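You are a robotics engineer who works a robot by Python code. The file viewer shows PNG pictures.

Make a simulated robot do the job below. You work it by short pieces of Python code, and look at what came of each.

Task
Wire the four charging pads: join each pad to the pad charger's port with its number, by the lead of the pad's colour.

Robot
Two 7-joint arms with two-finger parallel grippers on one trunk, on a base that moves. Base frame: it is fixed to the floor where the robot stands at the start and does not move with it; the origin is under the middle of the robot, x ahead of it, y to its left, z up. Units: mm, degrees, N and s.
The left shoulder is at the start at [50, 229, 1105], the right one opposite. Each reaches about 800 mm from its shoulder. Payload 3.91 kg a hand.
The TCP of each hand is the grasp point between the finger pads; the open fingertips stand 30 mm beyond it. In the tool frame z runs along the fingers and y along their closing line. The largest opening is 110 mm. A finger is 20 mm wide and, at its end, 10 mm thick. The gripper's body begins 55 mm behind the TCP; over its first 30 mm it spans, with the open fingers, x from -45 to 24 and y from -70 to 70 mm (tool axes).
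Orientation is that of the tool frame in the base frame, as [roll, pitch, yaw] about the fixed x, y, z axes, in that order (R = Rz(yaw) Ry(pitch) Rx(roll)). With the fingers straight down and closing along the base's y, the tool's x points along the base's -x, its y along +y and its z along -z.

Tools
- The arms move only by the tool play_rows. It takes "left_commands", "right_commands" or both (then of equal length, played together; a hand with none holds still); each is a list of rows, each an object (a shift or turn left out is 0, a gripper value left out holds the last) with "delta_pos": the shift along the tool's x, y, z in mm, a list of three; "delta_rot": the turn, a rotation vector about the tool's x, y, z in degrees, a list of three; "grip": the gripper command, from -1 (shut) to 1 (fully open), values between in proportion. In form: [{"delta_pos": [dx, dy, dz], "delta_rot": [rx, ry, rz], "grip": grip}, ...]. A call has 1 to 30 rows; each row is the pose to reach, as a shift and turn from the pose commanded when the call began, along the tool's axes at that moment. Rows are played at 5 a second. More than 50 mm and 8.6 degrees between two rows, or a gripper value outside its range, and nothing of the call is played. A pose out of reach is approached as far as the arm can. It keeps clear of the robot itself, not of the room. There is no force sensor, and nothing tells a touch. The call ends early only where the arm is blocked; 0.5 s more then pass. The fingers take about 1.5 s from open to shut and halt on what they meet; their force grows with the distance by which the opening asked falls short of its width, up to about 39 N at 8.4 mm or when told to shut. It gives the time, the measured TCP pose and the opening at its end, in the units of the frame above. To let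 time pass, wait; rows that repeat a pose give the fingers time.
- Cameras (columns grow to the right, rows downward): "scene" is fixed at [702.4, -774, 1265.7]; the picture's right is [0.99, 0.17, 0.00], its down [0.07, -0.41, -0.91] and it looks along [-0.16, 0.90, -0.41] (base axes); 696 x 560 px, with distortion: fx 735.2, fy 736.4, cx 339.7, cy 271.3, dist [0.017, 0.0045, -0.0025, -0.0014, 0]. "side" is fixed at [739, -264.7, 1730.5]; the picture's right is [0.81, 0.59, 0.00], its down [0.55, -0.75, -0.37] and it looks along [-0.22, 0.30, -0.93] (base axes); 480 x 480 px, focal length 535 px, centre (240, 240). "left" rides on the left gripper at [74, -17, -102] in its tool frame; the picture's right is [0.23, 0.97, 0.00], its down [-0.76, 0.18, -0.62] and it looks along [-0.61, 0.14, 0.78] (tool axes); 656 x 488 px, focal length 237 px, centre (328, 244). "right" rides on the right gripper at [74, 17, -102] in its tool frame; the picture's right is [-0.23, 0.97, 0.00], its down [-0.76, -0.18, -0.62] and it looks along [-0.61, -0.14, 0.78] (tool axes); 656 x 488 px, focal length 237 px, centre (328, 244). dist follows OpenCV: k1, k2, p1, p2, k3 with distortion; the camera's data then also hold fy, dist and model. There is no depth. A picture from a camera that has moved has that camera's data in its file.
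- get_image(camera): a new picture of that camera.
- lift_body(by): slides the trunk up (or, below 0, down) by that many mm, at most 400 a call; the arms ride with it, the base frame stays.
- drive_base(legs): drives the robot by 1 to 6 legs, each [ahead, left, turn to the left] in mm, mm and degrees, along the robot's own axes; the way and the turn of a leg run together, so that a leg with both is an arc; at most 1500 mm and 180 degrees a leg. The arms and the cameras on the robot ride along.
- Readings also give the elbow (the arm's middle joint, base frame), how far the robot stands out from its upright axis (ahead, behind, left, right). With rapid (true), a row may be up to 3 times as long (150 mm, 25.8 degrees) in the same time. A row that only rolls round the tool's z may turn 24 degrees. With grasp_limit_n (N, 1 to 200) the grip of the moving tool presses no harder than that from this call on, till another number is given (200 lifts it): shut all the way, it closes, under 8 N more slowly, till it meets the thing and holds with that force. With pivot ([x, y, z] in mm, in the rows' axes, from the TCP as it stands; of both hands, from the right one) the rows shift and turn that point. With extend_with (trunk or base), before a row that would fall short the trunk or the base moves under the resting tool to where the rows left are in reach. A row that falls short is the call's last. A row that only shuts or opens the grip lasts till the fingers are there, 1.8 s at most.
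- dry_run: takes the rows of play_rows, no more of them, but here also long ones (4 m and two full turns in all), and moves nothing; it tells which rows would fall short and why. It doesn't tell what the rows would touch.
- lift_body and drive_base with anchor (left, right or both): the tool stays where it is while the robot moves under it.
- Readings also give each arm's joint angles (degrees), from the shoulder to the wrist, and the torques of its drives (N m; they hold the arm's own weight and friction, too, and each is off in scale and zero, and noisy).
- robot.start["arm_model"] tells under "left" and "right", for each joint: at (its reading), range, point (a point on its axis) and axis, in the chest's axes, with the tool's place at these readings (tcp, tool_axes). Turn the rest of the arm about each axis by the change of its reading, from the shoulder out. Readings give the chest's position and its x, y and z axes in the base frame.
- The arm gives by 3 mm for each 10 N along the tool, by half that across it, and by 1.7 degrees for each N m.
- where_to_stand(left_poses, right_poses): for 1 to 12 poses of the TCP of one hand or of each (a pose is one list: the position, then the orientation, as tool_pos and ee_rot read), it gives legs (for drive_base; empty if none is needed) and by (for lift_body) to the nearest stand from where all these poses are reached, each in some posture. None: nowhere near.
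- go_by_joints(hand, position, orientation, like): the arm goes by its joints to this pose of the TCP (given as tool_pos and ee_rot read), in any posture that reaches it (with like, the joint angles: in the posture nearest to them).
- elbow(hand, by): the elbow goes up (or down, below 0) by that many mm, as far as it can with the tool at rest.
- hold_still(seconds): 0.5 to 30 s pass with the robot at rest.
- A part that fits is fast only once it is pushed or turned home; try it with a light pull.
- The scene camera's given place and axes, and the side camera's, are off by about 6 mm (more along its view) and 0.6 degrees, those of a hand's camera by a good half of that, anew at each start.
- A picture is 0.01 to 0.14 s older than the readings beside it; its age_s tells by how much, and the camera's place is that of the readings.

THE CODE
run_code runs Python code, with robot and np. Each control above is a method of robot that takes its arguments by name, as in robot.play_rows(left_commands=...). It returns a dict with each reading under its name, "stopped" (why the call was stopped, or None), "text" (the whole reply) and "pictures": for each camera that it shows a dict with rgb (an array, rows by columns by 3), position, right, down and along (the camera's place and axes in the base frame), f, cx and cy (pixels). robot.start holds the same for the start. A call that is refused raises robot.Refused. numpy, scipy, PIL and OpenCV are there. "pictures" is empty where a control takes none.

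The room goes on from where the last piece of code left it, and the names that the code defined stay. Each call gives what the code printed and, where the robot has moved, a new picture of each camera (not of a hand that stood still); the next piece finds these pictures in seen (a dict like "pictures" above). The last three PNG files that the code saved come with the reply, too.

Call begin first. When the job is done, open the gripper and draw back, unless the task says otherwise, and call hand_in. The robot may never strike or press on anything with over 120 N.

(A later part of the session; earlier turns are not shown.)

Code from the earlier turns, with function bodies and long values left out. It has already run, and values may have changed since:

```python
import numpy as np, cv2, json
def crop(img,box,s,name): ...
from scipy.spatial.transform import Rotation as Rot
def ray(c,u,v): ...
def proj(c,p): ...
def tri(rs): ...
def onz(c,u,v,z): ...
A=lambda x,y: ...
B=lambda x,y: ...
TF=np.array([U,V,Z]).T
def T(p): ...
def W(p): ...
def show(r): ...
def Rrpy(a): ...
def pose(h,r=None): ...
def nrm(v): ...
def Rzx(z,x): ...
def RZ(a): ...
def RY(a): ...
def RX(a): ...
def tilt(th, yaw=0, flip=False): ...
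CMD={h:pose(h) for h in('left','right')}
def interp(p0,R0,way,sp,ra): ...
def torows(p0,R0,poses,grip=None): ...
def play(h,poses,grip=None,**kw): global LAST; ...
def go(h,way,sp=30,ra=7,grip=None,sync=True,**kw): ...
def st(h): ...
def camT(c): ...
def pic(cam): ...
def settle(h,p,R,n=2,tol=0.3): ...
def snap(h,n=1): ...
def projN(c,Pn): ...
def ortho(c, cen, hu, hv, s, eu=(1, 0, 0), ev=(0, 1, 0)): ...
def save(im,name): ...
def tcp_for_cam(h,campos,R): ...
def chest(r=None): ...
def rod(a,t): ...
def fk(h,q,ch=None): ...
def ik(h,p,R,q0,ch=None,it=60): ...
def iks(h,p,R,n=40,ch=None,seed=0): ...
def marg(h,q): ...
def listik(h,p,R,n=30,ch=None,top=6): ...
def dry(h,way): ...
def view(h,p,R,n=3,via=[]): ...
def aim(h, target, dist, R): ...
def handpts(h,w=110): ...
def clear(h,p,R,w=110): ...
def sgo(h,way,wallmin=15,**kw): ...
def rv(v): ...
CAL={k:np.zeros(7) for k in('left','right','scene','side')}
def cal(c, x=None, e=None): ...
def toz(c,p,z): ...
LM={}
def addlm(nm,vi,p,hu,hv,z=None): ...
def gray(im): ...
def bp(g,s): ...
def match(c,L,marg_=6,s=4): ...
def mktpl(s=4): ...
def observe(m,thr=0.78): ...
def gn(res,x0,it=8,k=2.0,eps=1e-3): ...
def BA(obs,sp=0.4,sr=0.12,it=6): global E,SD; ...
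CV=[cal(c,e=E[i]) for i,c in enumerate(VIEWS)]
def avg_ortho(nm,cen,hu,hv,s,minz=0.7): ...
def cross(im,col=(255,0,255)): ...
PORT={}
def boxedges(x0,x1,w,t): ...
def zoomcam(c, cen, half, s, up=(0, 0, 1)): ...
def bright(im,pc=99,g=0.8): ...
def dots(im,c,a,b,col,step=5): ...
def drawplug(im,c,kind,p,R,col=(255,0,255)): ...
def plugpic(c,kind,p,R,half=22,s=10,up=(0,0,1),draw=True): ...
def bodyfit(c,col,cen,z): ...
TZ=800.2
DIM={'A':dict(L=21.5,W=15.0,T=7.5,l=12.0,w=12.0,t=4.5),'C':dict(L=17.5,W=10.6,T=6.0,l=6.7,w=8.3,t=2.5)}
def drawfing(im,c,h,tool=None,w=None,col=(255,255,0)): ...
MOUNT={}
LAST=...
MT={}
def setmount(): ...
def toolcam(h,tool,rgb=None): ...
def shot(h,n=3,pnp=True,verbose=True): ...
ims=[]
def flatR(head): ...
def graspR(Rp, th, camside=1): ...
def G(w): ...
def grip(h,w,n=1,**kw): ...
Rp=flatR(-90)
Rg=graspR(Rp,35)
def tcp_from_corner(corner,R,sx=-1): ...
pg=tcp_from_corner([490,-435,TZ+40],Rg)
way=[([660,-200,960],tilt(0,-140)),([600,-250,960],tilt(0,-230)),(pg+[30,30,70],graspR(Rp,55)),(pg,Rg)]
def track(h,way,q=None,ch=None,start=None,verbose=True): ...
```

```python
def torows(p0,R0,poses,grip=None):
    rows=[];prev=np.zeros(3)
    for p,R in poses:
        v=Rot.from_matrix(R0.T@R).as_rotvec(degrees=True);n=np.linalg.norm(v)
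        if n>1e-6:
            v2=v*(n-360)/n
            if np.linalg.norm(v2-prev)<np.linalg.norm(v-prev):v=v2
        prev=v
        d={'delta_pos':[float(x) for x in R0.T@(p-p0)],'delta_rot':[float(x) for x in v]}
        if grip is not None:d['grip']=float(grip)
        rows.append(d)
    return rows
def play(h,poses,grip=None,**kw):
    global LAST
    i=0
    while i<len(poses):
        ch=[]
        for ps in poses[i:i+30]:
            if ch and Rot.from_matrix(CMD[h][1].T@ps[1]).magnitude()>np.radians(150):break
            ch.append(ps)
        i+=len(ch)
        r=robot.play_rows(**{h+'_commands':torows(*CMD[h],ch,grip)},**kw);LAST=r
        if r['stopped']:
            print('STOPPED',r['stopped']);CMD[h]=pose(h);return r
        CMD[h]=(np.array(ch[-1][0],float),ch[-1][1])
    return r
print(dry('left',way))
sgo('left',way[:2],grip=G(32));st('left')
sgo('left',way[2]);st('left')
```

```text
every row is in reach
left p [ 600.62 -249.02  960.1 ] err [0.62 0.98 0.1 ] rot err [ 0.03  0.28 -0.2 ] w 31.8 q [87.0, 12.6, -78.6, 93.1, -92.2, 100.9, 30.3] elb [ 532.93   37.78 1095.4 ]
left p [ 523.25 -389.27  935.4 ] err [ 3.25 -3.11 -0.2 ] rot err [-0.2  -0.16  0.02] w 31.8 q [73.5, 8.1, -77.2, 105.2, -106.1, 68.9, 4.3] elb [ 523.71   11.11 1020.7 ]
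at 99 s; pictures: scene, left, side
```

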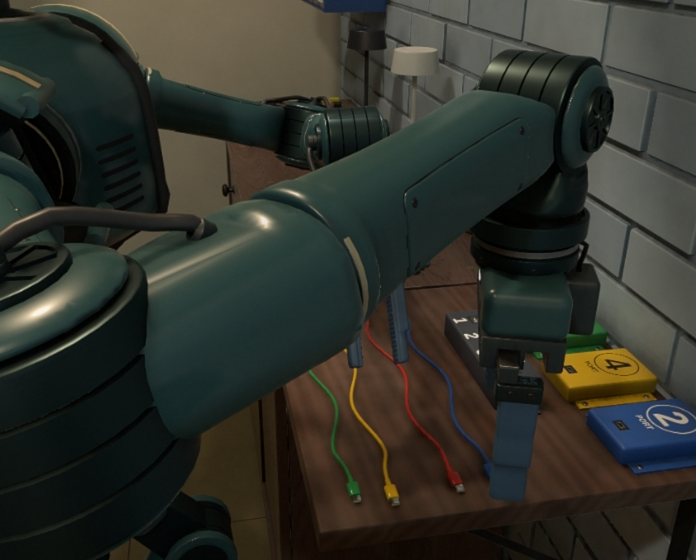

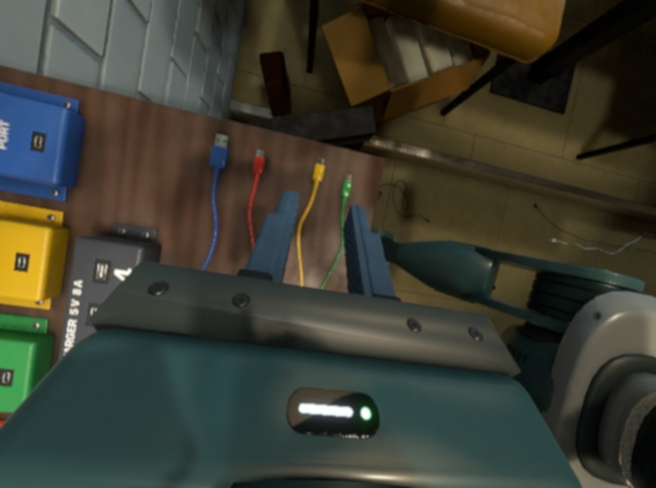

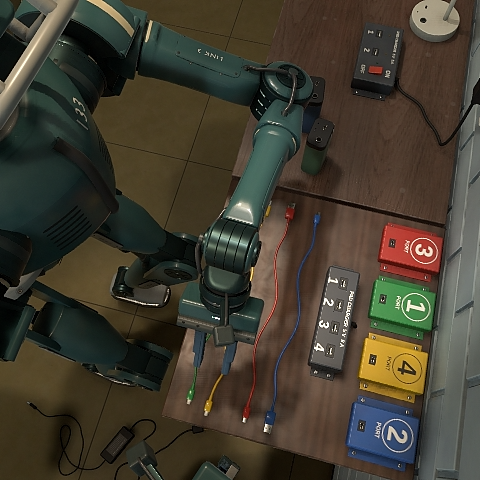

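```python
LAST=robot.elbow(hand='left',by=70);st('left')
pg=tcp_from_corner([491,-441,TZ+25],Rg)
track('left',[(pg,Rg),(pg-[0,0,25],Rg)])
sgo('left',(pg,Rg));st('left')
cL=shot('left')
pp=np.array([491.3,-454.4,TZ+3]);Rp=flatR(-90+1)
save(np.hstack([plugpic(cL,'C',pp,Rp,22,12),cross(ortho(cL,pp,22,22,12))]),'a.png')
```

```text
left p [ 523.42 -389.65  935.2 ] err [ 3.42 -3.49 -0.4 ] rot err [-0.2  -0.16  0.12] w 31.8 q [87.2, 9.5, -90.3, 105.2, -97.4, 55.1, 7.6] elb [ 535.23   22.64 1087.9 ]
   [  68.   12.  -96.  106. -125.   32.   14.] e 0.0 elbow [510.  32. 988.]
   [  65.   12.  -98.  104. -127.   30.   12.] e 0.0 elbow [505.  31. 975.]
  worst (33.4499255879259, array([  83.,   10.,  -92.,  107., -104.,   49.,   10.]))
left p [ 487.11 -420.13  851.3 ] err [-3.89  2.03  0.7 ] rot err [ 0.1  -0.06 -0.02] w 31.8 q [67.4, 12.0, -96.2, 107.1, -125.9, 32.3, 14.0] elb [507.51  34.4  984.1 ]
left tool [ 487.9  -420.05  850.81] vs cmd [-3.1   2.11  0.21] [ 0.14 -0.05 -0.08]
at 102 s; pictures: scene, left, side, a.png
```

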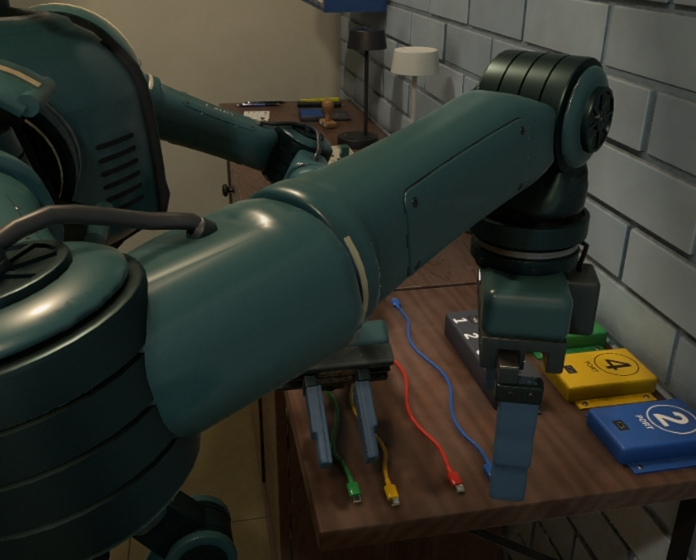

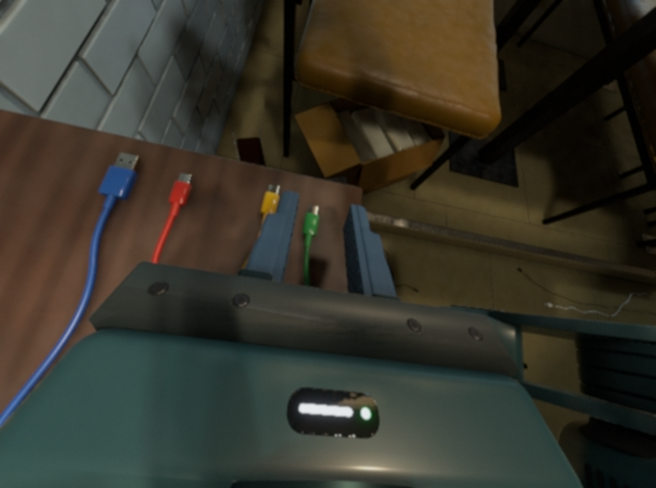

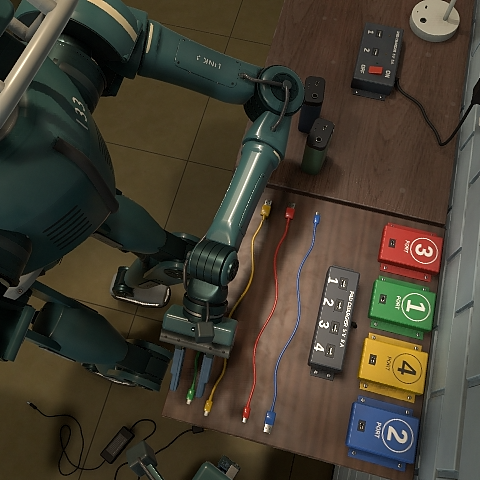

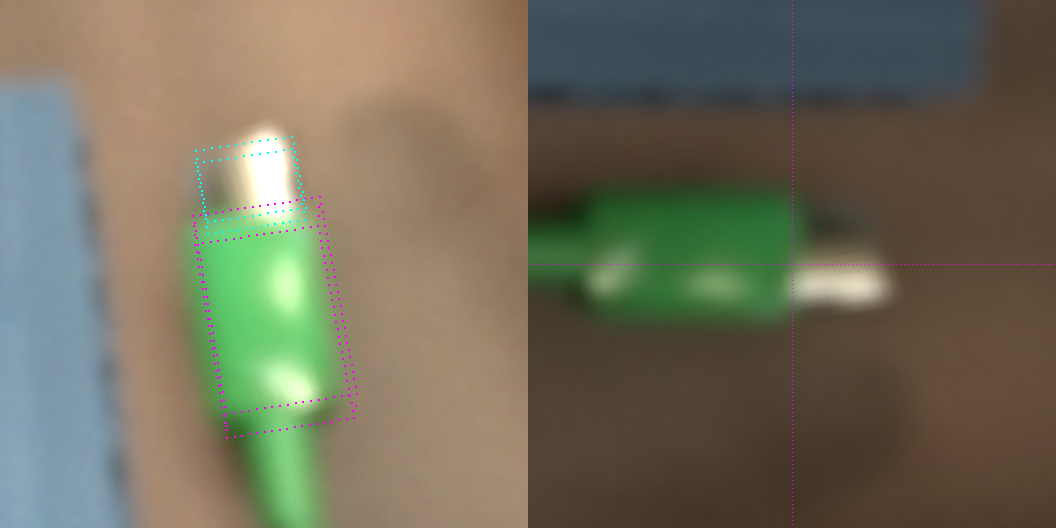

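```python
def selfmask(c,w=None):
    h=c['name'];w=LAST[h+'_width'] if w is None else w;m=np.full((488,656),255,np.uint8);p,R=c['tool']
    def hull(pts): cv2.fillConvexPoly(m,cv2.convexHull(projN(c,p+np.array(pts,float)@R.T).astype(np.int32)),0)
    for s in(-1,1): hull([[x,s*y,z] for x in(-13,13) for y in(w/2-3,w/2+22) for z in(-55,34)])
    hull([[x,y,z] for x in(-45,27) for y in(-75,75) for z in(-52,-70)]);m[335:]=0
    return m
def relpose(c1,c2,z=TZ+2,excl=None):
    # pose of c2 from c1 by tracking things on the table
    g1,g2=[cv2.cvtColor(c['rgb'],cv2.COLOR_RGB2GRAY) for c in(c1,c2)]
    pts=cv2.goodFeaturesToTrack(g1,150,0.01,6,mask=cv2.erode(selfmask(c1),np.ones((13,13),np.uint8)))[:,0]
    Pp=np.array([onz(c1,u,v,z) for u,v in pts])
    ok=(Pp[:,0]>460)&(Pp[:,0]<680)&(Pp[:,1]>-480)&(Pp[:,1]<0)&((Pp-c1['position'])@c1['along']>0)
    pts,Pp=pts[ok],Pp[ok]
    g=projN(c2,Pp).astype(np.float32)
    q,s,e=cv2.calcOpticalFlowPyrLK(g1,g2,pts.astype(np.float32),g,winSize=(15,15),maxLevel=1,flags=cv2.OPTFLOW_USE_INITIAL_FLOW)
    ok=s[:,0]>0;q,Pp=q[ok],Pp[ok];p0,R0=c2['tool'];h=c2['name']
    def res(x): return np.r_[(projN(toolcam(h,(p0+x[:3],rv(x[3:])@R0)),Pp)-q).ravel()/0.15,x[:3]/1.0,x[3:]/0.1]
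    x,sd=gn(res,np.zeros(6),8,2.0)
    c=toolcam(h,(p0+x[:3],rv(x[3:])@R0),c2['rgb']);c['sd']=sd;c['n']=len(q);return c
def nudge(h,d,dr=None,sp=10,hold=1,**kw):
    p,R=CMD[h];R2=R if dr is None else rv(dr)@R
    return play(h,interp(p,R,[(p+np.array(d,float),R2)],sp,5)+[(p+np.array(d,float),R2)]*hold,**kw)
def moveto(h,c,p,R,sp=10,hold=1,**kw):
    pt,Rt=c['tool'];return nudge(h,np.array(p)-pt,Rot.from_matrix(R@Rt.T).as_rotvec(degrees=True),sp,hold,**kw)
pp=np.array([492.0,-454.8,TZ+3]);Rp=flatR(-89);Rg=graspR(Rp,35)
pg=tcp_from_corner(pp+Rp@[-12.5,0,-3],Rg)
grip('left',26)
moveto('left',cL,pg+[0,0,5],Rg)
c1=shot('left');cs=[c1]
for i in range(4):
    nudge('left',[0,0,-1]);c2=shot('left',verbose=False);raw=c2['tool'][0];c2=relpose(cs[0],c2);cs.append(c2)
    print(i,'tracked',c2['tool'][0]-pg,'raw',raw-pg,c2['n'],c2['sd'][:3],LAST['left_joint torques'])
im=plugpic(c2,'C',pp,Rp,26,12);drawfing(im,zoomcam(c2,pp+Rp@[-4,0,0],26,12),'left',c2['tool']);save(im,'a.png')
```

```text
left tool [ 490.89 -422.83  832.55] vs cmd [-3.67  2.75  2.15] [ 0.18 -0.03 -0.43]
0 tracked [-0.74  0.97  6.74] raw [-0.7   0.85  6.8 ] 27 [0.06 0.08 0.14] [11.65, -0.69, 5.24, 3.43, -0.08, -0.9, 0.14]
1 tracked [-0.63  0.94  5.84] raw [-0.84  0.57  4.89] 27 [0.06 0.08 0.14] [11.53, -1.28, 5.14, 3.67, -0.1, -0.93, 0.12]
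2 tracked [0.27 0.87 4.61] raw [1.35 0.05 2.99] 27 [0.06 0.08 0.14] [12.22, -1.87, 5.0, 3.66, -0.09, -0.95, 0.1]
3 tracked [0.38 0.84 3.66] raw [0.95 0.16 1.95] 27 [0.06 0.08 0.14] [11.26, -1.85, 4.95, 3.31, -0.04, -1.02, 0.06]
at 105 s; pictures: scene, left, side, a.png
```

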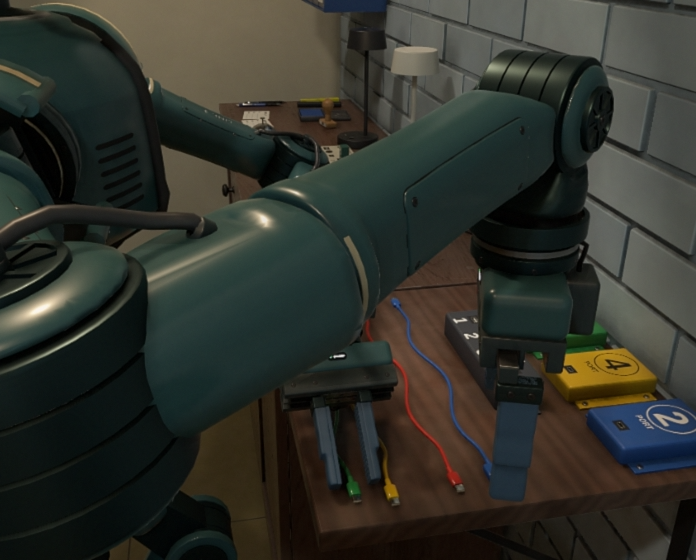

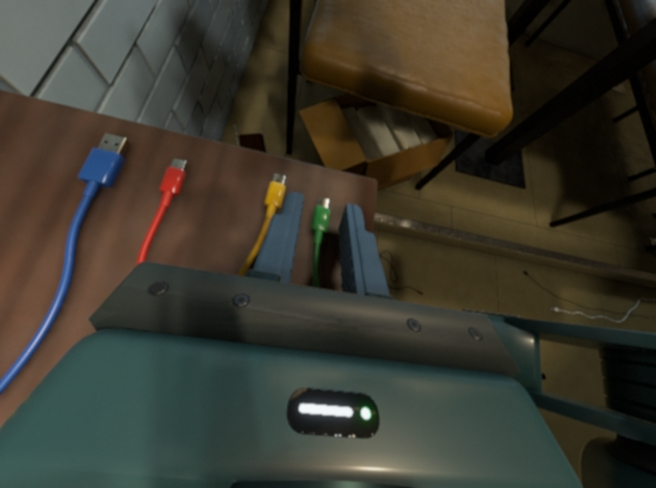

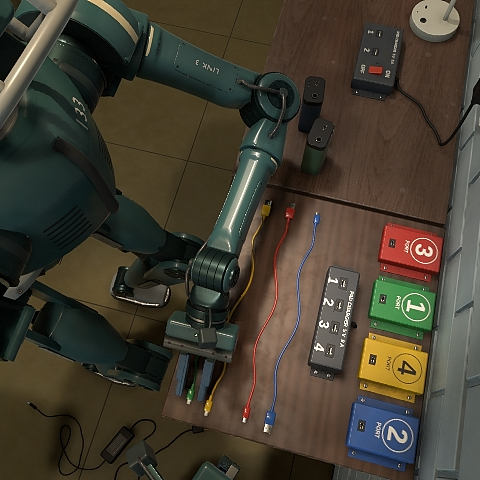

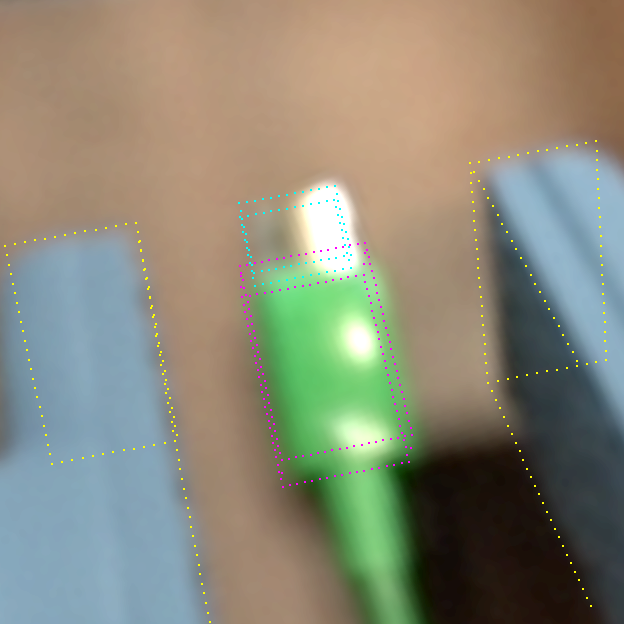

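```python
nudge('left',[-1.3,-0.5,-1])
for i in range(6):
    c2=shot('left',verbose=False);raw=c2['tool'][0];c2=relpose(cs[0],c2);dz=c2['tool'][0][2]-cs[-1]['tool'][0][2];cs.append(c2)
    print(i,'tracked',c2['tool'][0]-pg,'raw',raw-pg,'dz %.2f'%dz,LAST['left_joint torques'])
    if (i>0 and dz>-0.3) or i==5: break
    nudge('left',[0,0,-0.8])
im=plugpic(c2,'C',pp,Rp,26,12);drawfing(im,zoomcam(c2,pp+Rp@[-4,0,0],26,12),'left',c2['tool'])
sc=shot('scene',4);z=zoomcam(sc,pp,26,12);im2=bright(z['rgb']);drawfing(im2,z,'left',c2['tool']);drawplug(im2,z,'C',pp,Rp)
save(np.hstack([im,im2]),'a.png')
```

```text
0 tracked [-1.6  -0.39  1.02] raw [-1.33 -0.86 -0.58] dz -2.63 [11.55, -1.76, 5.41, 3.86, -0.15, -0.86, 0.15]
1 tracked [-1.94 -1.26  0.85] raw [-1.51 -1.46 -1.54] dz -0.17 [11.68, -0.93, 4.96, 3.95, -0.15, -0.82, 0.15]
at 106 s; pictures: scene, side, a.png
```

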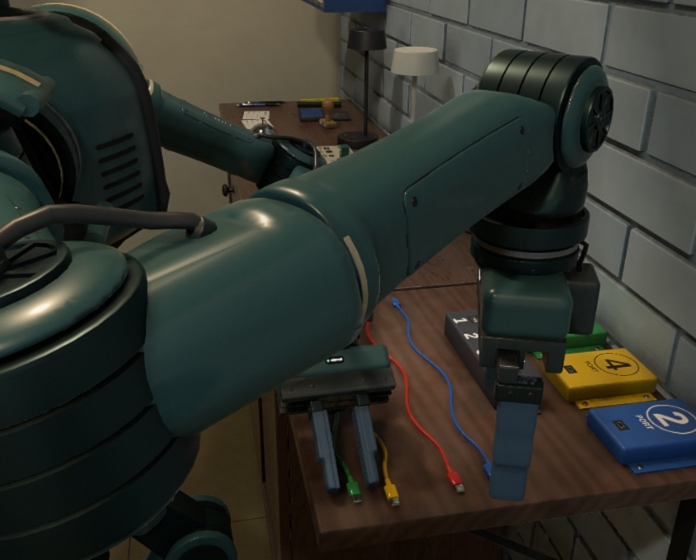

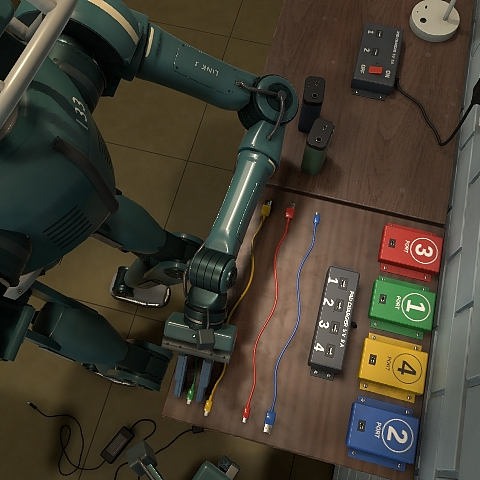

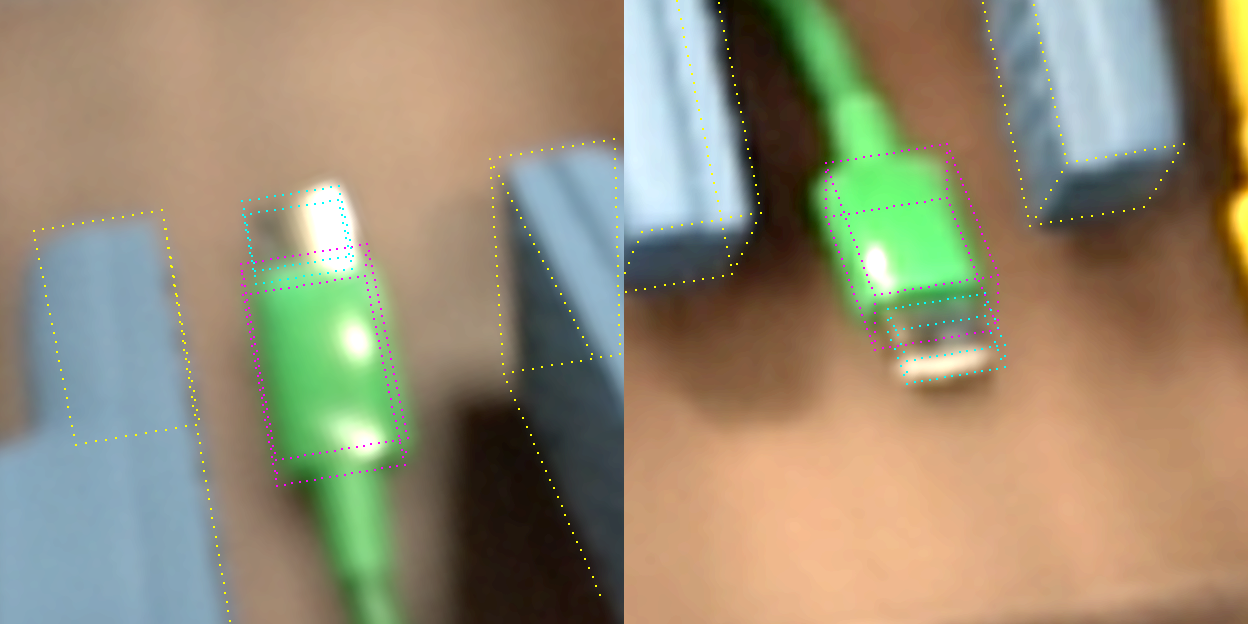

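```python
nudge('left',[0.7,1.2,0.3])
grip('left',16);grip('left',0,2);print(LAST['left_width'])
c3=relpose(cs[0],shot('left'));print(c3['tool'][0]-pg)
im=plugpic(c3,'C',pp,Rp,26,12);drawfing(im,zoomcam(c3,pp+Rp@[-4,0,0],26,12),'left',c3['tool'])
nudge('left',[0,0,30]);print(LAST['left_width'])
c4=shot('left')
pt,Rt=c3['tool'];inh=Rt.T@(pp-pt);inh[1]=0;INH={'left':(inh,Rg.T@Rp)};print(INH)
def held(h,tool):
    p,R=tool;return p+R@INH[h][0],R@INH[h][1]
im2=plugpic(c4,'C',*held('left',c4['tool']),26,12)
save(np.hstack([im,im2]),'a.png')
```

```text
9.9
left tool [ 490.22 -422.91  824.86] vs cmd [-3.73  1.97 -0.03] [ 0.21 -0.09  0.04]
[-1.86  0.22  0.85]
9.6
left tool [ 490.38 -422.79  855.21] vs cmd [-3.58  2.09  0.31] [ 0.2  -0.02  0.11]
{'left': (array([-0.84,  0.  , 39.22]), array([[ 0.57, -0.  ,  0.82],
       [-0.  , -1.  , -0.  ],
       [ 0.82,  0.  , -0.57]]))}
at 109 s; pictures: scene, left, side, a.png
```

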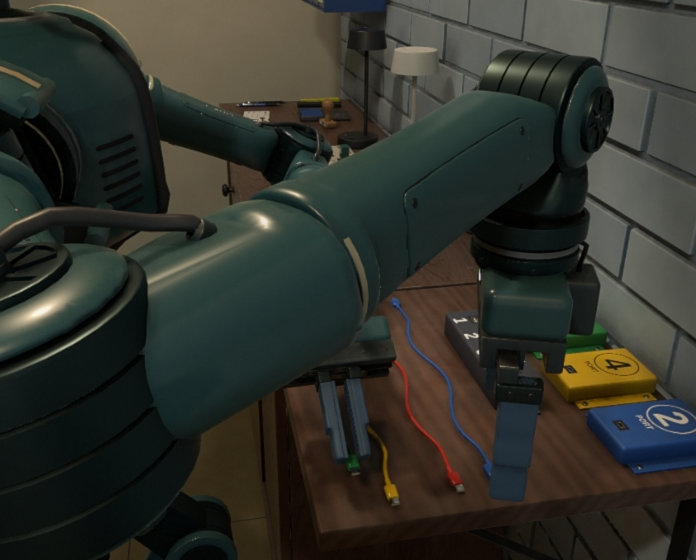

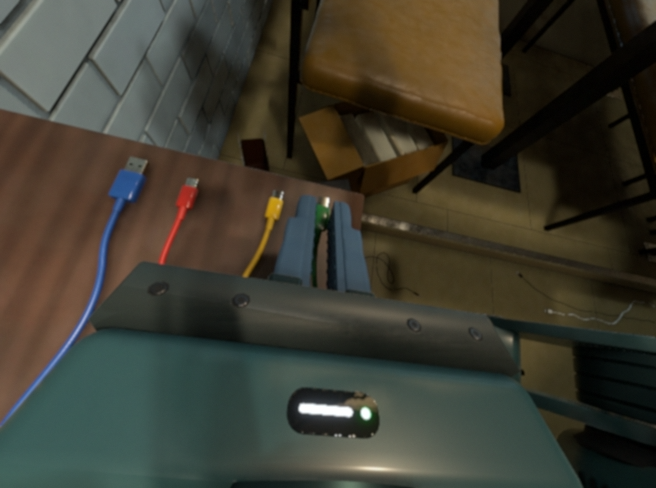

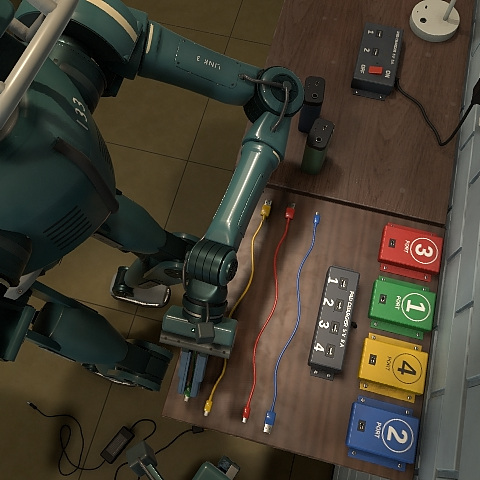

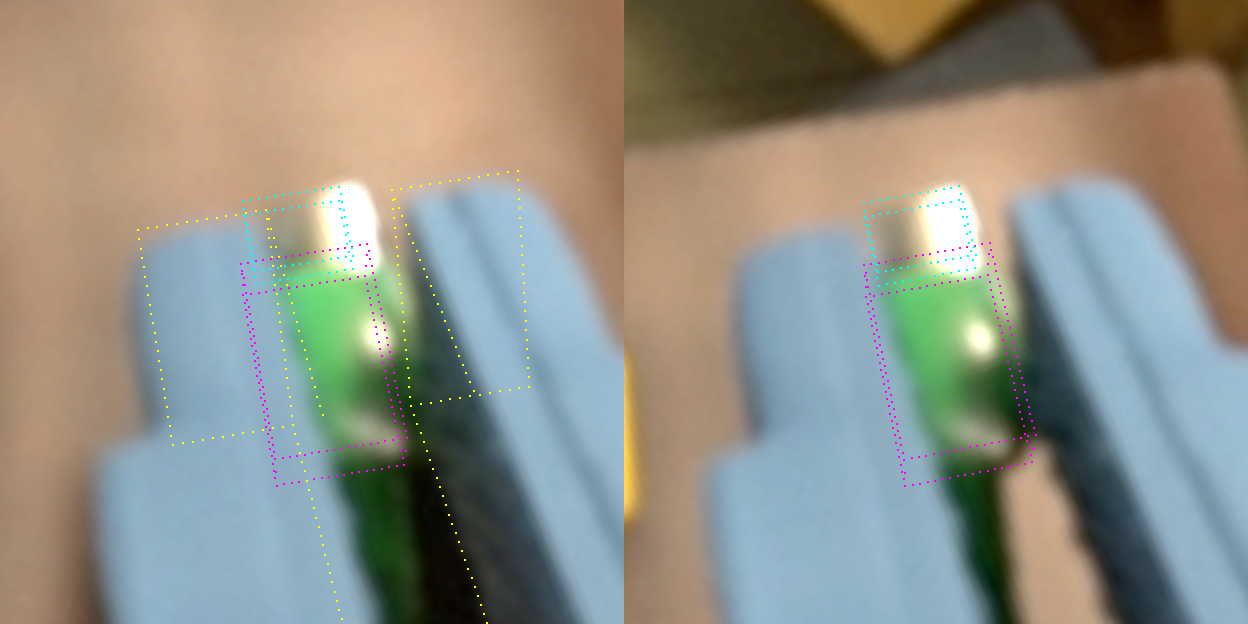

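```python
def tool_for(h,pp,Rp):
    R=Rp@INH[h][1].T;return np.array(pp,float)-R@INH[h][0],R
def downR(nhead):
    n=RZ(nhead)@[1,0,0];a=np.array([0,0,-1.]);return np.array([a,np.cross(n,a),n]).T
def pitchR(head,deg): return RZ(head)@RY(deg)
way=[tool_for('left',[520,-410,890],pitchR(-90,20)),tool_for('left',[580,-340,905],pitchR(-110,55)),tool_for('left',[650,-280,905],downR(-150))]
way2=[tool_for('left',[730,-225,890],downR(180)),tool_for('left',PORT['G']+[0,0,25],downR(180))]
track('left',way+way2)
sgo('left',way,sp=20,ra=5,sync=False);st('left')
```

```text
[ 88.  10. -93. 105. -97.  53.   8.] e 0.0 elbow [ 534.   21. 1093.]
   [100.  -3. -96.  82. -79.  85. -26.] e 0.0 elbow [ 529.  -45. 1157.]
   [ 109.   -7. -111.   90. -100.   88.  -54.] e 0.0 elbow [ 516.  -65. 1197.]
   [ 108.   13. -116.   97. -113.   64.  -86.] e 0.0 elbow [ 519.   42. 1191.]
   [ 102.   13. -119.   88. -115.   58.  -91.] e 0.0 elbow [ 527.   40. 1160.]
  worst (16.42070670484261, array([ 109.,   -7., -111.,   90., -100.,   88.,  -54.]))
left p [ 627.22 -291.76  938.3 ] err [-2.7  -0.17  1.66] rot err [ 0.26  0.04 -0.13] w 9.6 q [107.5, -6.1, -109.3, 90.8, -101.1, 89.7, -53.7] elb [ 521.29  -65.45 1191.7 ]
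at 115 s; pictures: scene, left, side
```

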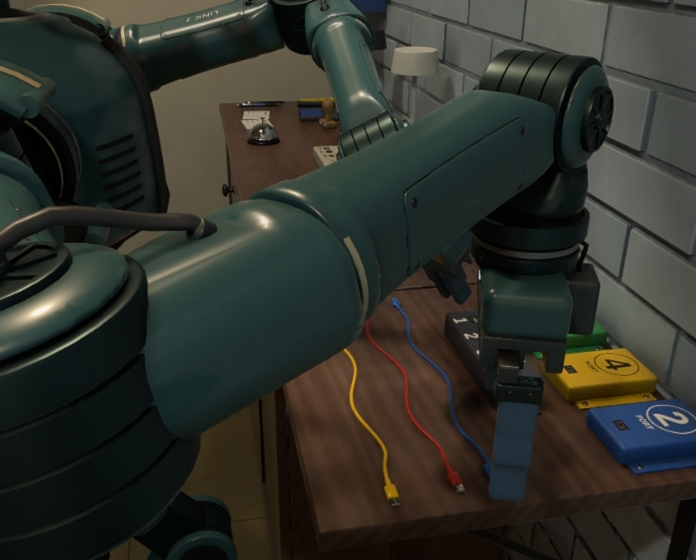

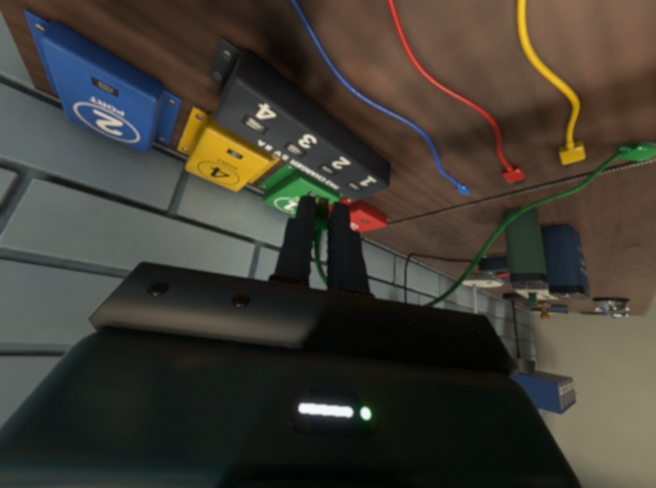

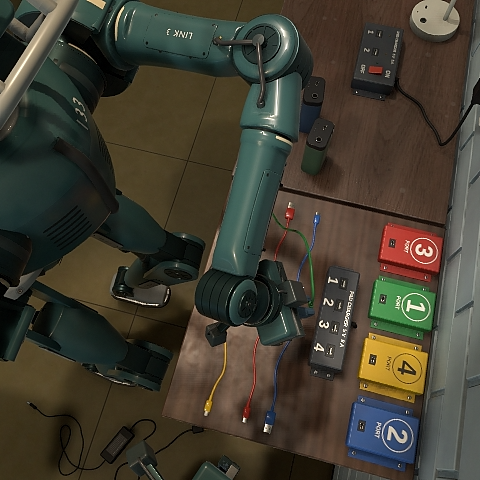

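```python
sgo('left',way2,sp=15,ra=5,sync=False);st('left')
def tcp_for_cam(h,campos,R): return np.array(campos,float)-R@MT[h][0]
Rv=tilt(63,80);pv=tcp_for_cam('right',[750,-400,885],Rv);print(pv,clear('right',pv,Rv,0))
wayR=[([580,-560,990],tilt(0,-110)),([600,-540,990],tilt(0,-200)),([660,-480,980],tilt(35,80)),(pv+[-20,-60,20],Rv),(pv,Rv)]
track('right',wayR)
sgo('right',wayR[:4],grip=-1,sync=False);st('right')
```

```text
left p [ 745.8 -207.5  877.2] err [-2.64  1.19 -1.81] rot err [ 0.08  0.1  -0.34] w 9.6 q [100.9, 13.7, -117.7, 89.0, -116.7, 59.3, -91.0] elb [ 526.37   44.38 1154.5 ]
[ 787.93 -278.33  905.2 ] wall 20, low(body) z 854, low(tips) z 883
   [108.  68. -97. 111. -80.  96. -27.] e 0.0 elbow [ 348. -747. 1144.]
   [ 109.   63. -100.  107.  -79.   94.   64.] e 0.0 elbow [ 371. -733. 1155.]
   [101.  62. -99.  96. -58.  67. 127.] e 0.0 elbow [ 378. -733. 1133.]
   [ 78.  37. -87.  68. -36.  51. 103.] e 0.0 elbow [ 473. -640. 1052.]
   [ 77.  26. -87.  59. -37.  48. 103.] e 0.0 elbow [ 499. -589. 1041.]
  worst (16.74496343248606, array([ 107.,   74.,  -95.,  113.,  -81.,   98., -113.]))
right p [ 767.25 -341.08  924.3 ] err [-0.67 -2.74 -0.9 ] rot err [-0.09  0.06  0.09] w 0.0 q [77.1, 37.5, -85.8, 68.3, -37.3, 50.9, 103.6] elb [ 469.03 -639.21 1053.1 ]
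at 128 s; pictures: scene, right, left, side
```

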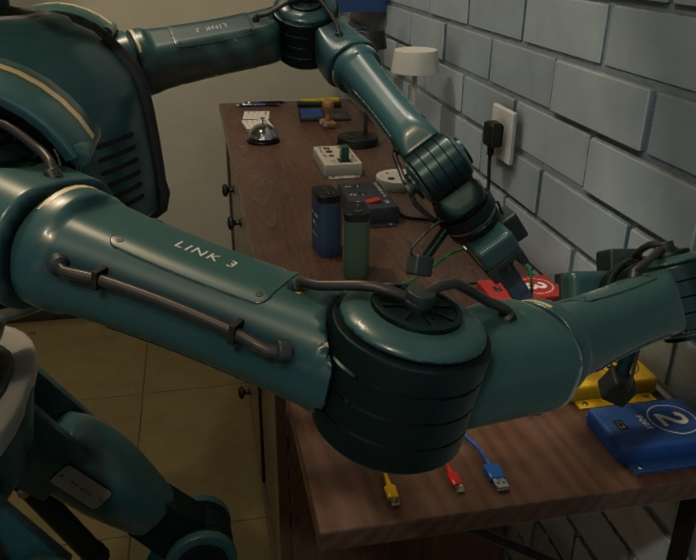

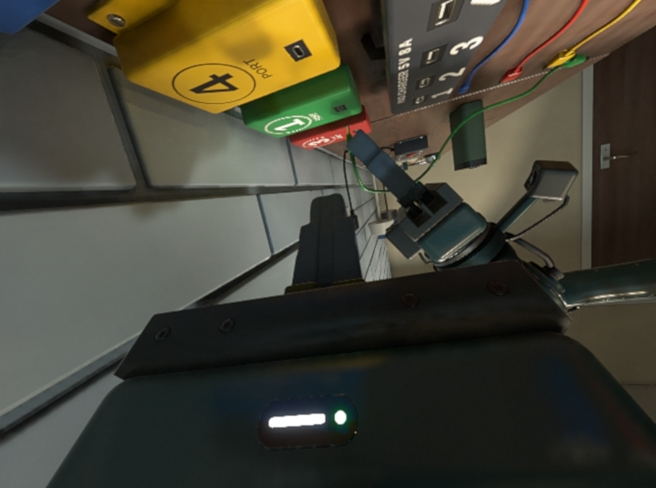

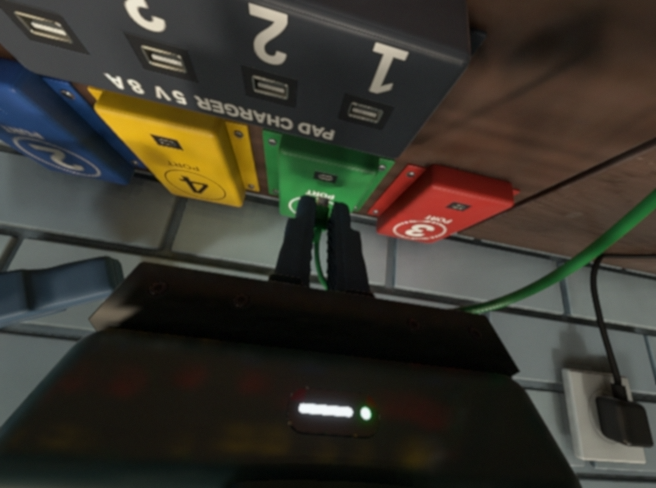

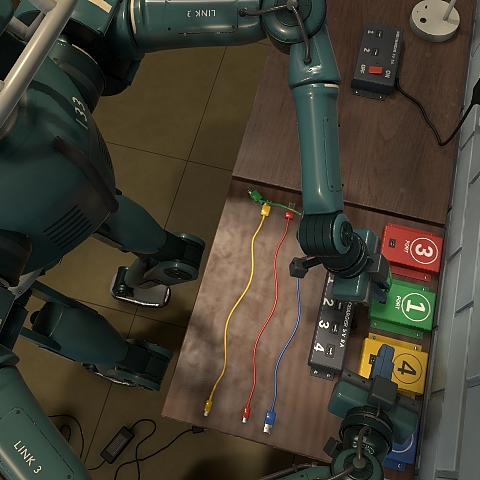

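```python
sgo('right',(pv+[-5,0,0],Rv),sync=False,sp=15)
cL=shot('left')
moveto('left',cL,*tool_for('left',PORT['G']+[0,0,6.7+5],downR(180)))
def drawport(im,c,key,col=(255,255,0)):
    p=PORT[key];w,t=(12.5,5.1) if key.isdigit() else (8.6,2.8)
    q=[p+[a*t/2,b*w/2,0] for a,b in((1,1),(1,-1),(-1,-1),(-1,1),(1,1))]
    for a,b in zip(q[:-1],q[1:]):dots(im,c,a,b,col,7)
def both(h,kind,key,cams,half=18,s=14,name='a.png',pose_=None):
    pp,Rp=pose_ or held(h,cams[0]['tool']);top=[];bot=[]
    for c in cams:
        z=zoomcam(c,pp+Rp@[1,0,0],half,s);im=bright(z['rgb'],98,0.7);top.append(im.copy())
        drawplug(im,z,kind,pp,Rp)
        if key: drawport(im,z,key)
        bot.append(im)
    save(np.vstack([np.hstack(top),np.hstack(bot)]),name)
    if key: print('tip - port',pp+Rp@[DIM[kind]['l'],0,0]-PORT[key],'axis',Rp[:,0],'n',Rp[:,2])
cL=shot('left',6);cR=shot('right',6)
both('left','C','G',[cL,cR],18,17)
```

```text
left pnp n 10 med px 0.05 corr [ 0.38 -0.    0.18 -0.01  0.03  0.01] sd [0.03 0.02 0.04]
left tool [ 746.37 -208.31  877.94] vs cmd [-2.07  0.39 -1.06] [ 0.16  0.17 -0.19]
left pnp n 11 med px 0.05 corr [ 0.95  0.33  0.8   0.07 -0.03 -0.08] sd [0.03 0.02 0.03]
left tool [ 748.3  -208.61  865.93] vs cmd [-2.21  0.46 -0.84] [0.14 0.12 0.01]
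right pnp n 8 med px 0.04 corr [ 0.05  0.31  0.17 -0.02 -0.01  0.02] sd [0.04 0.04 0.02]
right tool [ 782.66 -279.04  905.37] vs cmd [-0.26 -0.71  0.17] [-0.01  0.07  0.03]
tip - port [-0.11  0.15  5.25] axis [ 0. -0. -1.] n [-1. -0. -0.]
at 134 s; pictures: scene, right, left, side, a.png
```

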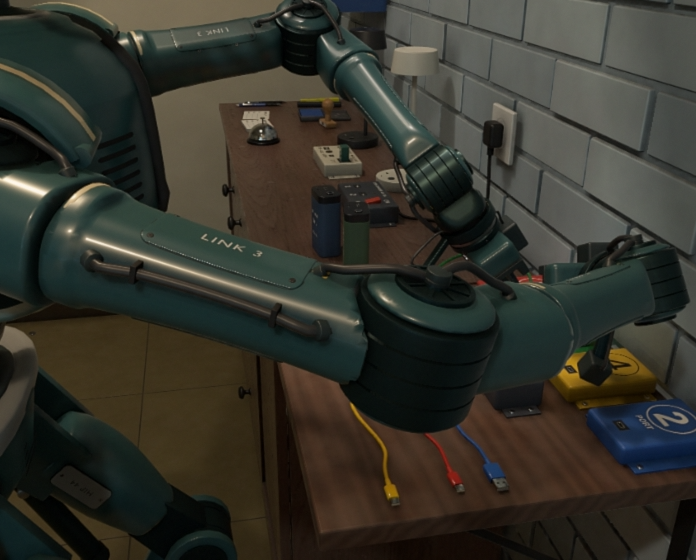

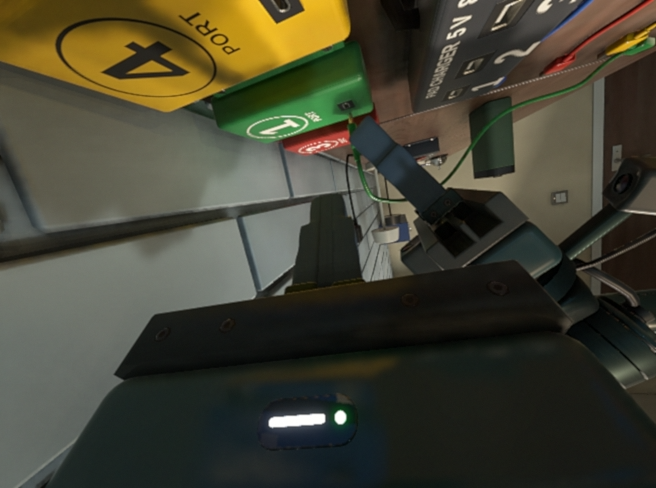

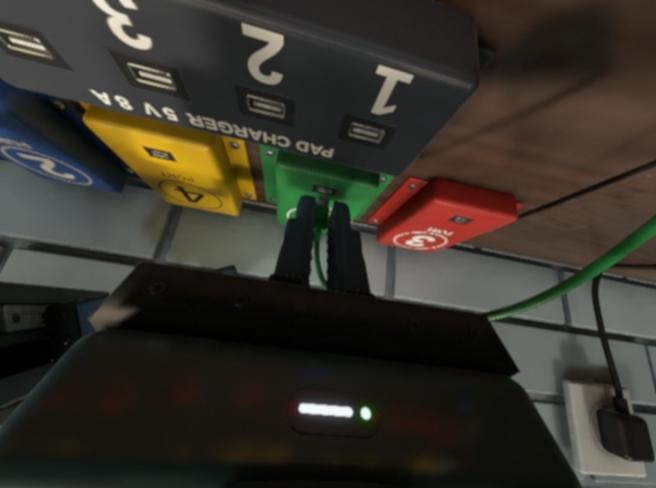

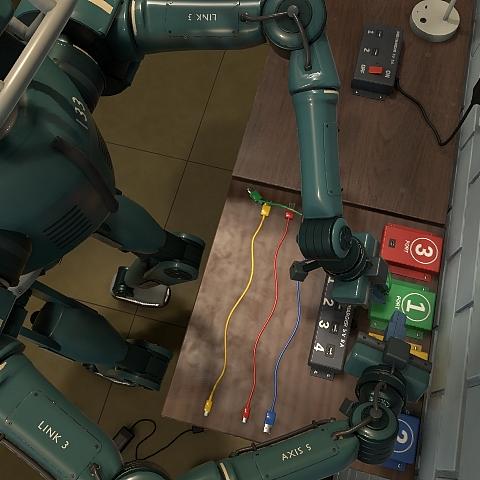

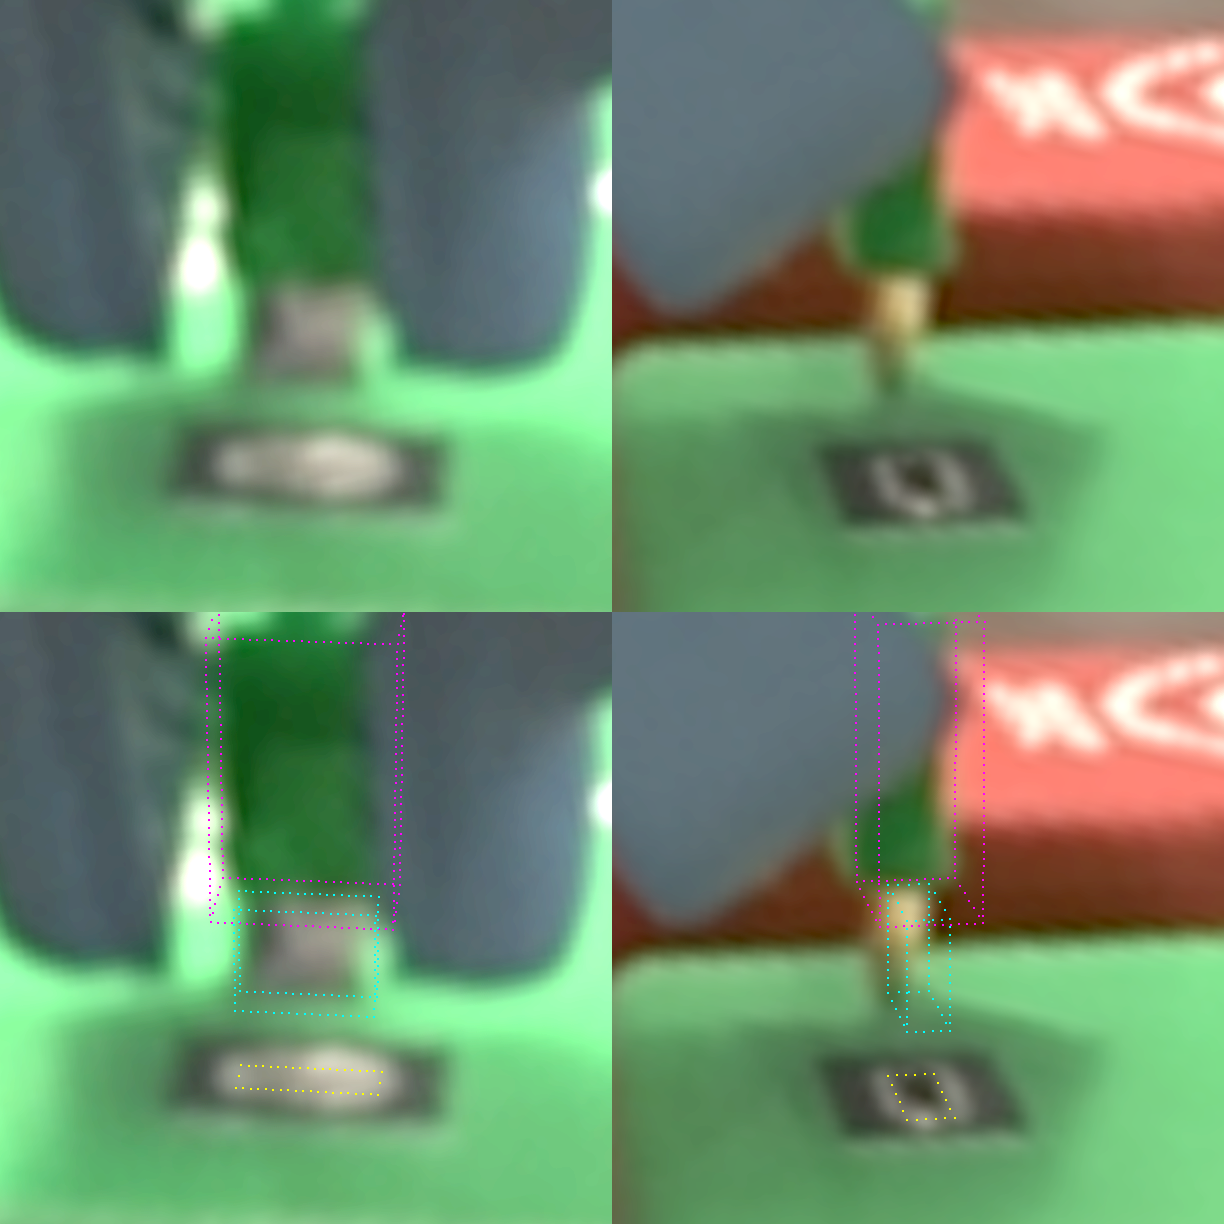

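```python
def adj(h,c,d=(0,0,0),r=(0,0,0)):
    # correct the in-hand model: shift d, turn r (table axes, about the shoulder)
    pp,Rp=held(h,c['tool']);pt,Rt=c['tool'];INH[h]=(Rt.T@(pp+np.array(d,float)-pt),Rt.T@rv(r)@Rp)
def drawplug(im,c,kind,p,R,col=(255,0,255)):
    D=DIM[kind];view=R.T@nrm(p-c['position'])
    # outline of rounded sections: draw the two silhouette lines and the end rings
    def ring(x,w,t,r):
        out=[]
        for cy,cz,a0 in((1,1,0),(-1,1,90),(-1,-1,180),(1,-1,270)):
            for a in np.radians(a0+np.linspace(0,90,5)): out.append([x,cy*(w/2-r)+r*np.cos(a),cz*(t/2-r)+r*np.sin(a)])
        return np.array(out)
    side=nrm(np.cross(view,[1,0,0]))
    for x0,x1,w,t,r,cl in((-D['L'],0,D['W'],D['T'],D['r'],col),(0,D['l'],D['w'],D['t'],D['rs'],(0,255,255)),(-D['L']-9,-D['L'],4.6,4.6,2.3,(255,255,255))):
        r0,r1=ring(x0,w,t,r),ring(x1,w,t,r);k=r0@side
        for i in(k.argmax(),k.argmin()): dots(im,c,p+R@r0[i],p+R@r1[i],cl,9)
        for rr in(r0,r1):
            for i in range(20): dots(im,c,p+R@rr[i-1],p+R@rr[i],cl,12) if i%5==0 or i%5==2 else None
DIM['A'].update(r=2.0,rs=0.3);DIM['C'].update(r=2.6,rs=1.25)
def both(h,kind,key,cams,half=24,s=13,name='a.png',pose_=None,off=-7,g=0.8):
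    pp,Rp=pose_ or held(h,cams[0]['tool']);top=[];bot=[]
    for c in cams:
        z=zoomcam(c,pp+Rp@[off,0,0],half,s);im=bright(z['rgb'],99.7,g);top.append(im.copy())
        drawplug(im,z,kind,pp,Rp)
        if key: drawport(im,z,key)
        bot.append(im)
    save(np.vstack([np.hstack(top),np.hstack(bot)]),name)
    if key: print('tip - port',pp+Rp@[DIM[kind]['l'],0,0]-PORT[key],'axis',Rp[:,0].round(3).tolist(),'n',Rp[:,2].round(3).tolist())
adj('left',cL,[-1.2,0.1,0.8])
both('left','C','G',[cL,cR])
```

```text
tip - port [-1.31  0.25  6.05] axis [0.001, -0.0, -1.0] n [-1.0, -0.004, -0.001]
at 134 s; pictures: a.png
```

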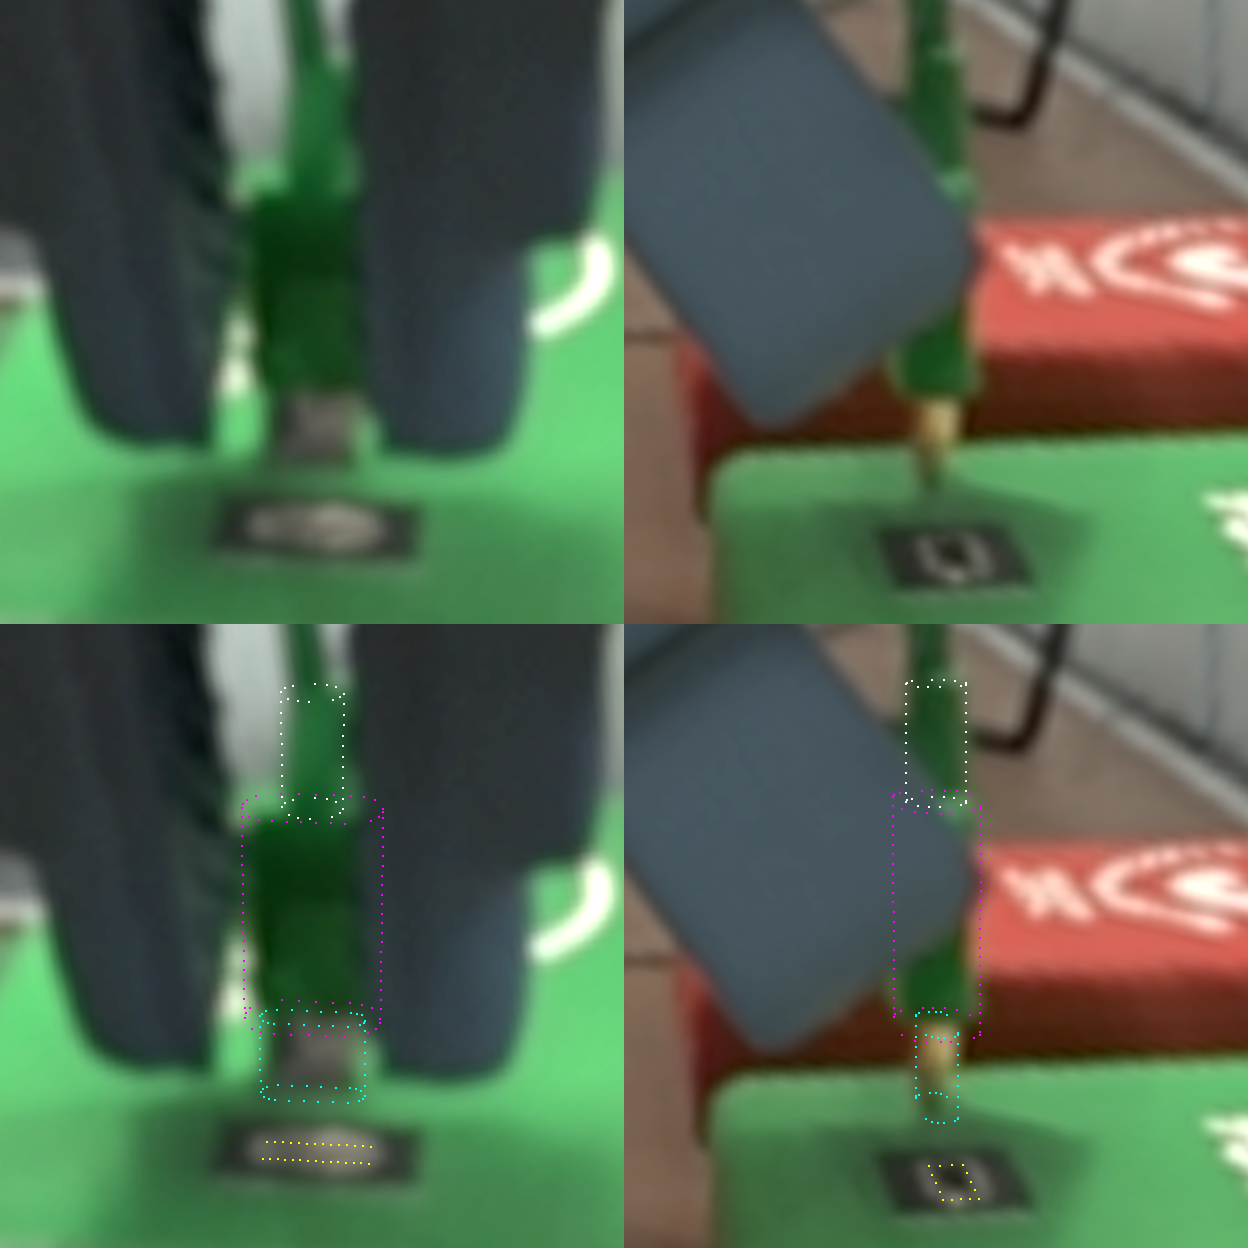

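```python
def tiperr(h,kind,key,c):
    pp,Rp=held(h,c['tool']);return pp+Rp@[DIM[kind]['l'],0,0]-PORT[key]
def align(h,kind,key,nhead,hz,n=4,tol=0.2,c=None):
    for i in range(n+1):
        c=shot(h,2,verbose=False);e=tiperr(h,kind,key,c)
        tp,tR=tool_for(h,PORT[key]+[0,0,DIM[kind]['l']+hz],downR(nhead))
        ang=Rot.from_matrix(tR@c['tool'][1].T).as_rotvec(degrees=True)
        print('tip-port',e,'ang',ang,'nlm',c['nlm'],LAST[h+'_joint torques'])
        if (abs(e[:2]).max()<tol and abs(e[2]-hz)<0.6 and abs(ang).max()<0.6) or i==n: return c
        if abs(ang).max()>0.5: moveto(h,c,tp,tR)
        else: nudge(h,np.array([0,0,hz])-e)
cL=align('left','C','G',180,1.5)
cR=shot('right',6,verbose=False);cL=shot('left',6,verbose=False)
both('left','C','G',[cL,cR],18,17,off=-2)
```

```text
tip-port [-1.25  0.25  6.06] ang [ 0.02  0.06 -0.2 ] nlm 11 [15.92, 1.55, 4.7, -0.86, -0.46, -0.18, 0.09]
tip-port [0.83 0.6  1.25] ang [-0.03  0.14 -0.21] nlm 9 [15.7, 0.63, 4.31, -0.76, -0.5, -0.18, 0.14]
tip-port [-1.39 -0.28  2.49] ang [-0.    0.11 -0.17] nlm 10 [16.42, 0.64, 4.46, -0.41, -0.52, -0.06, 0.18]
tip-port [1.09 0.39 1.5 ] ang [ 0.    0.12 -0.21] nlm 10 [15.63, 0.51, 4.44, -0.67, -0.57, -0.18, 0.15]
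tip-port [-1.11 -0.93  1.23] ang [-0.    0.12 -0.14] nlm 10 [16.41, 0.51, 4.39, -0.55, -0.51, -0.08, 0.15]
tip - port [-1.11 -0.93  1.23] axis [0.002, 0.0, -1.0] n [-1.0, -0.002, -0.002]
at 138 s; pictures: scene, left, side, a.png
```

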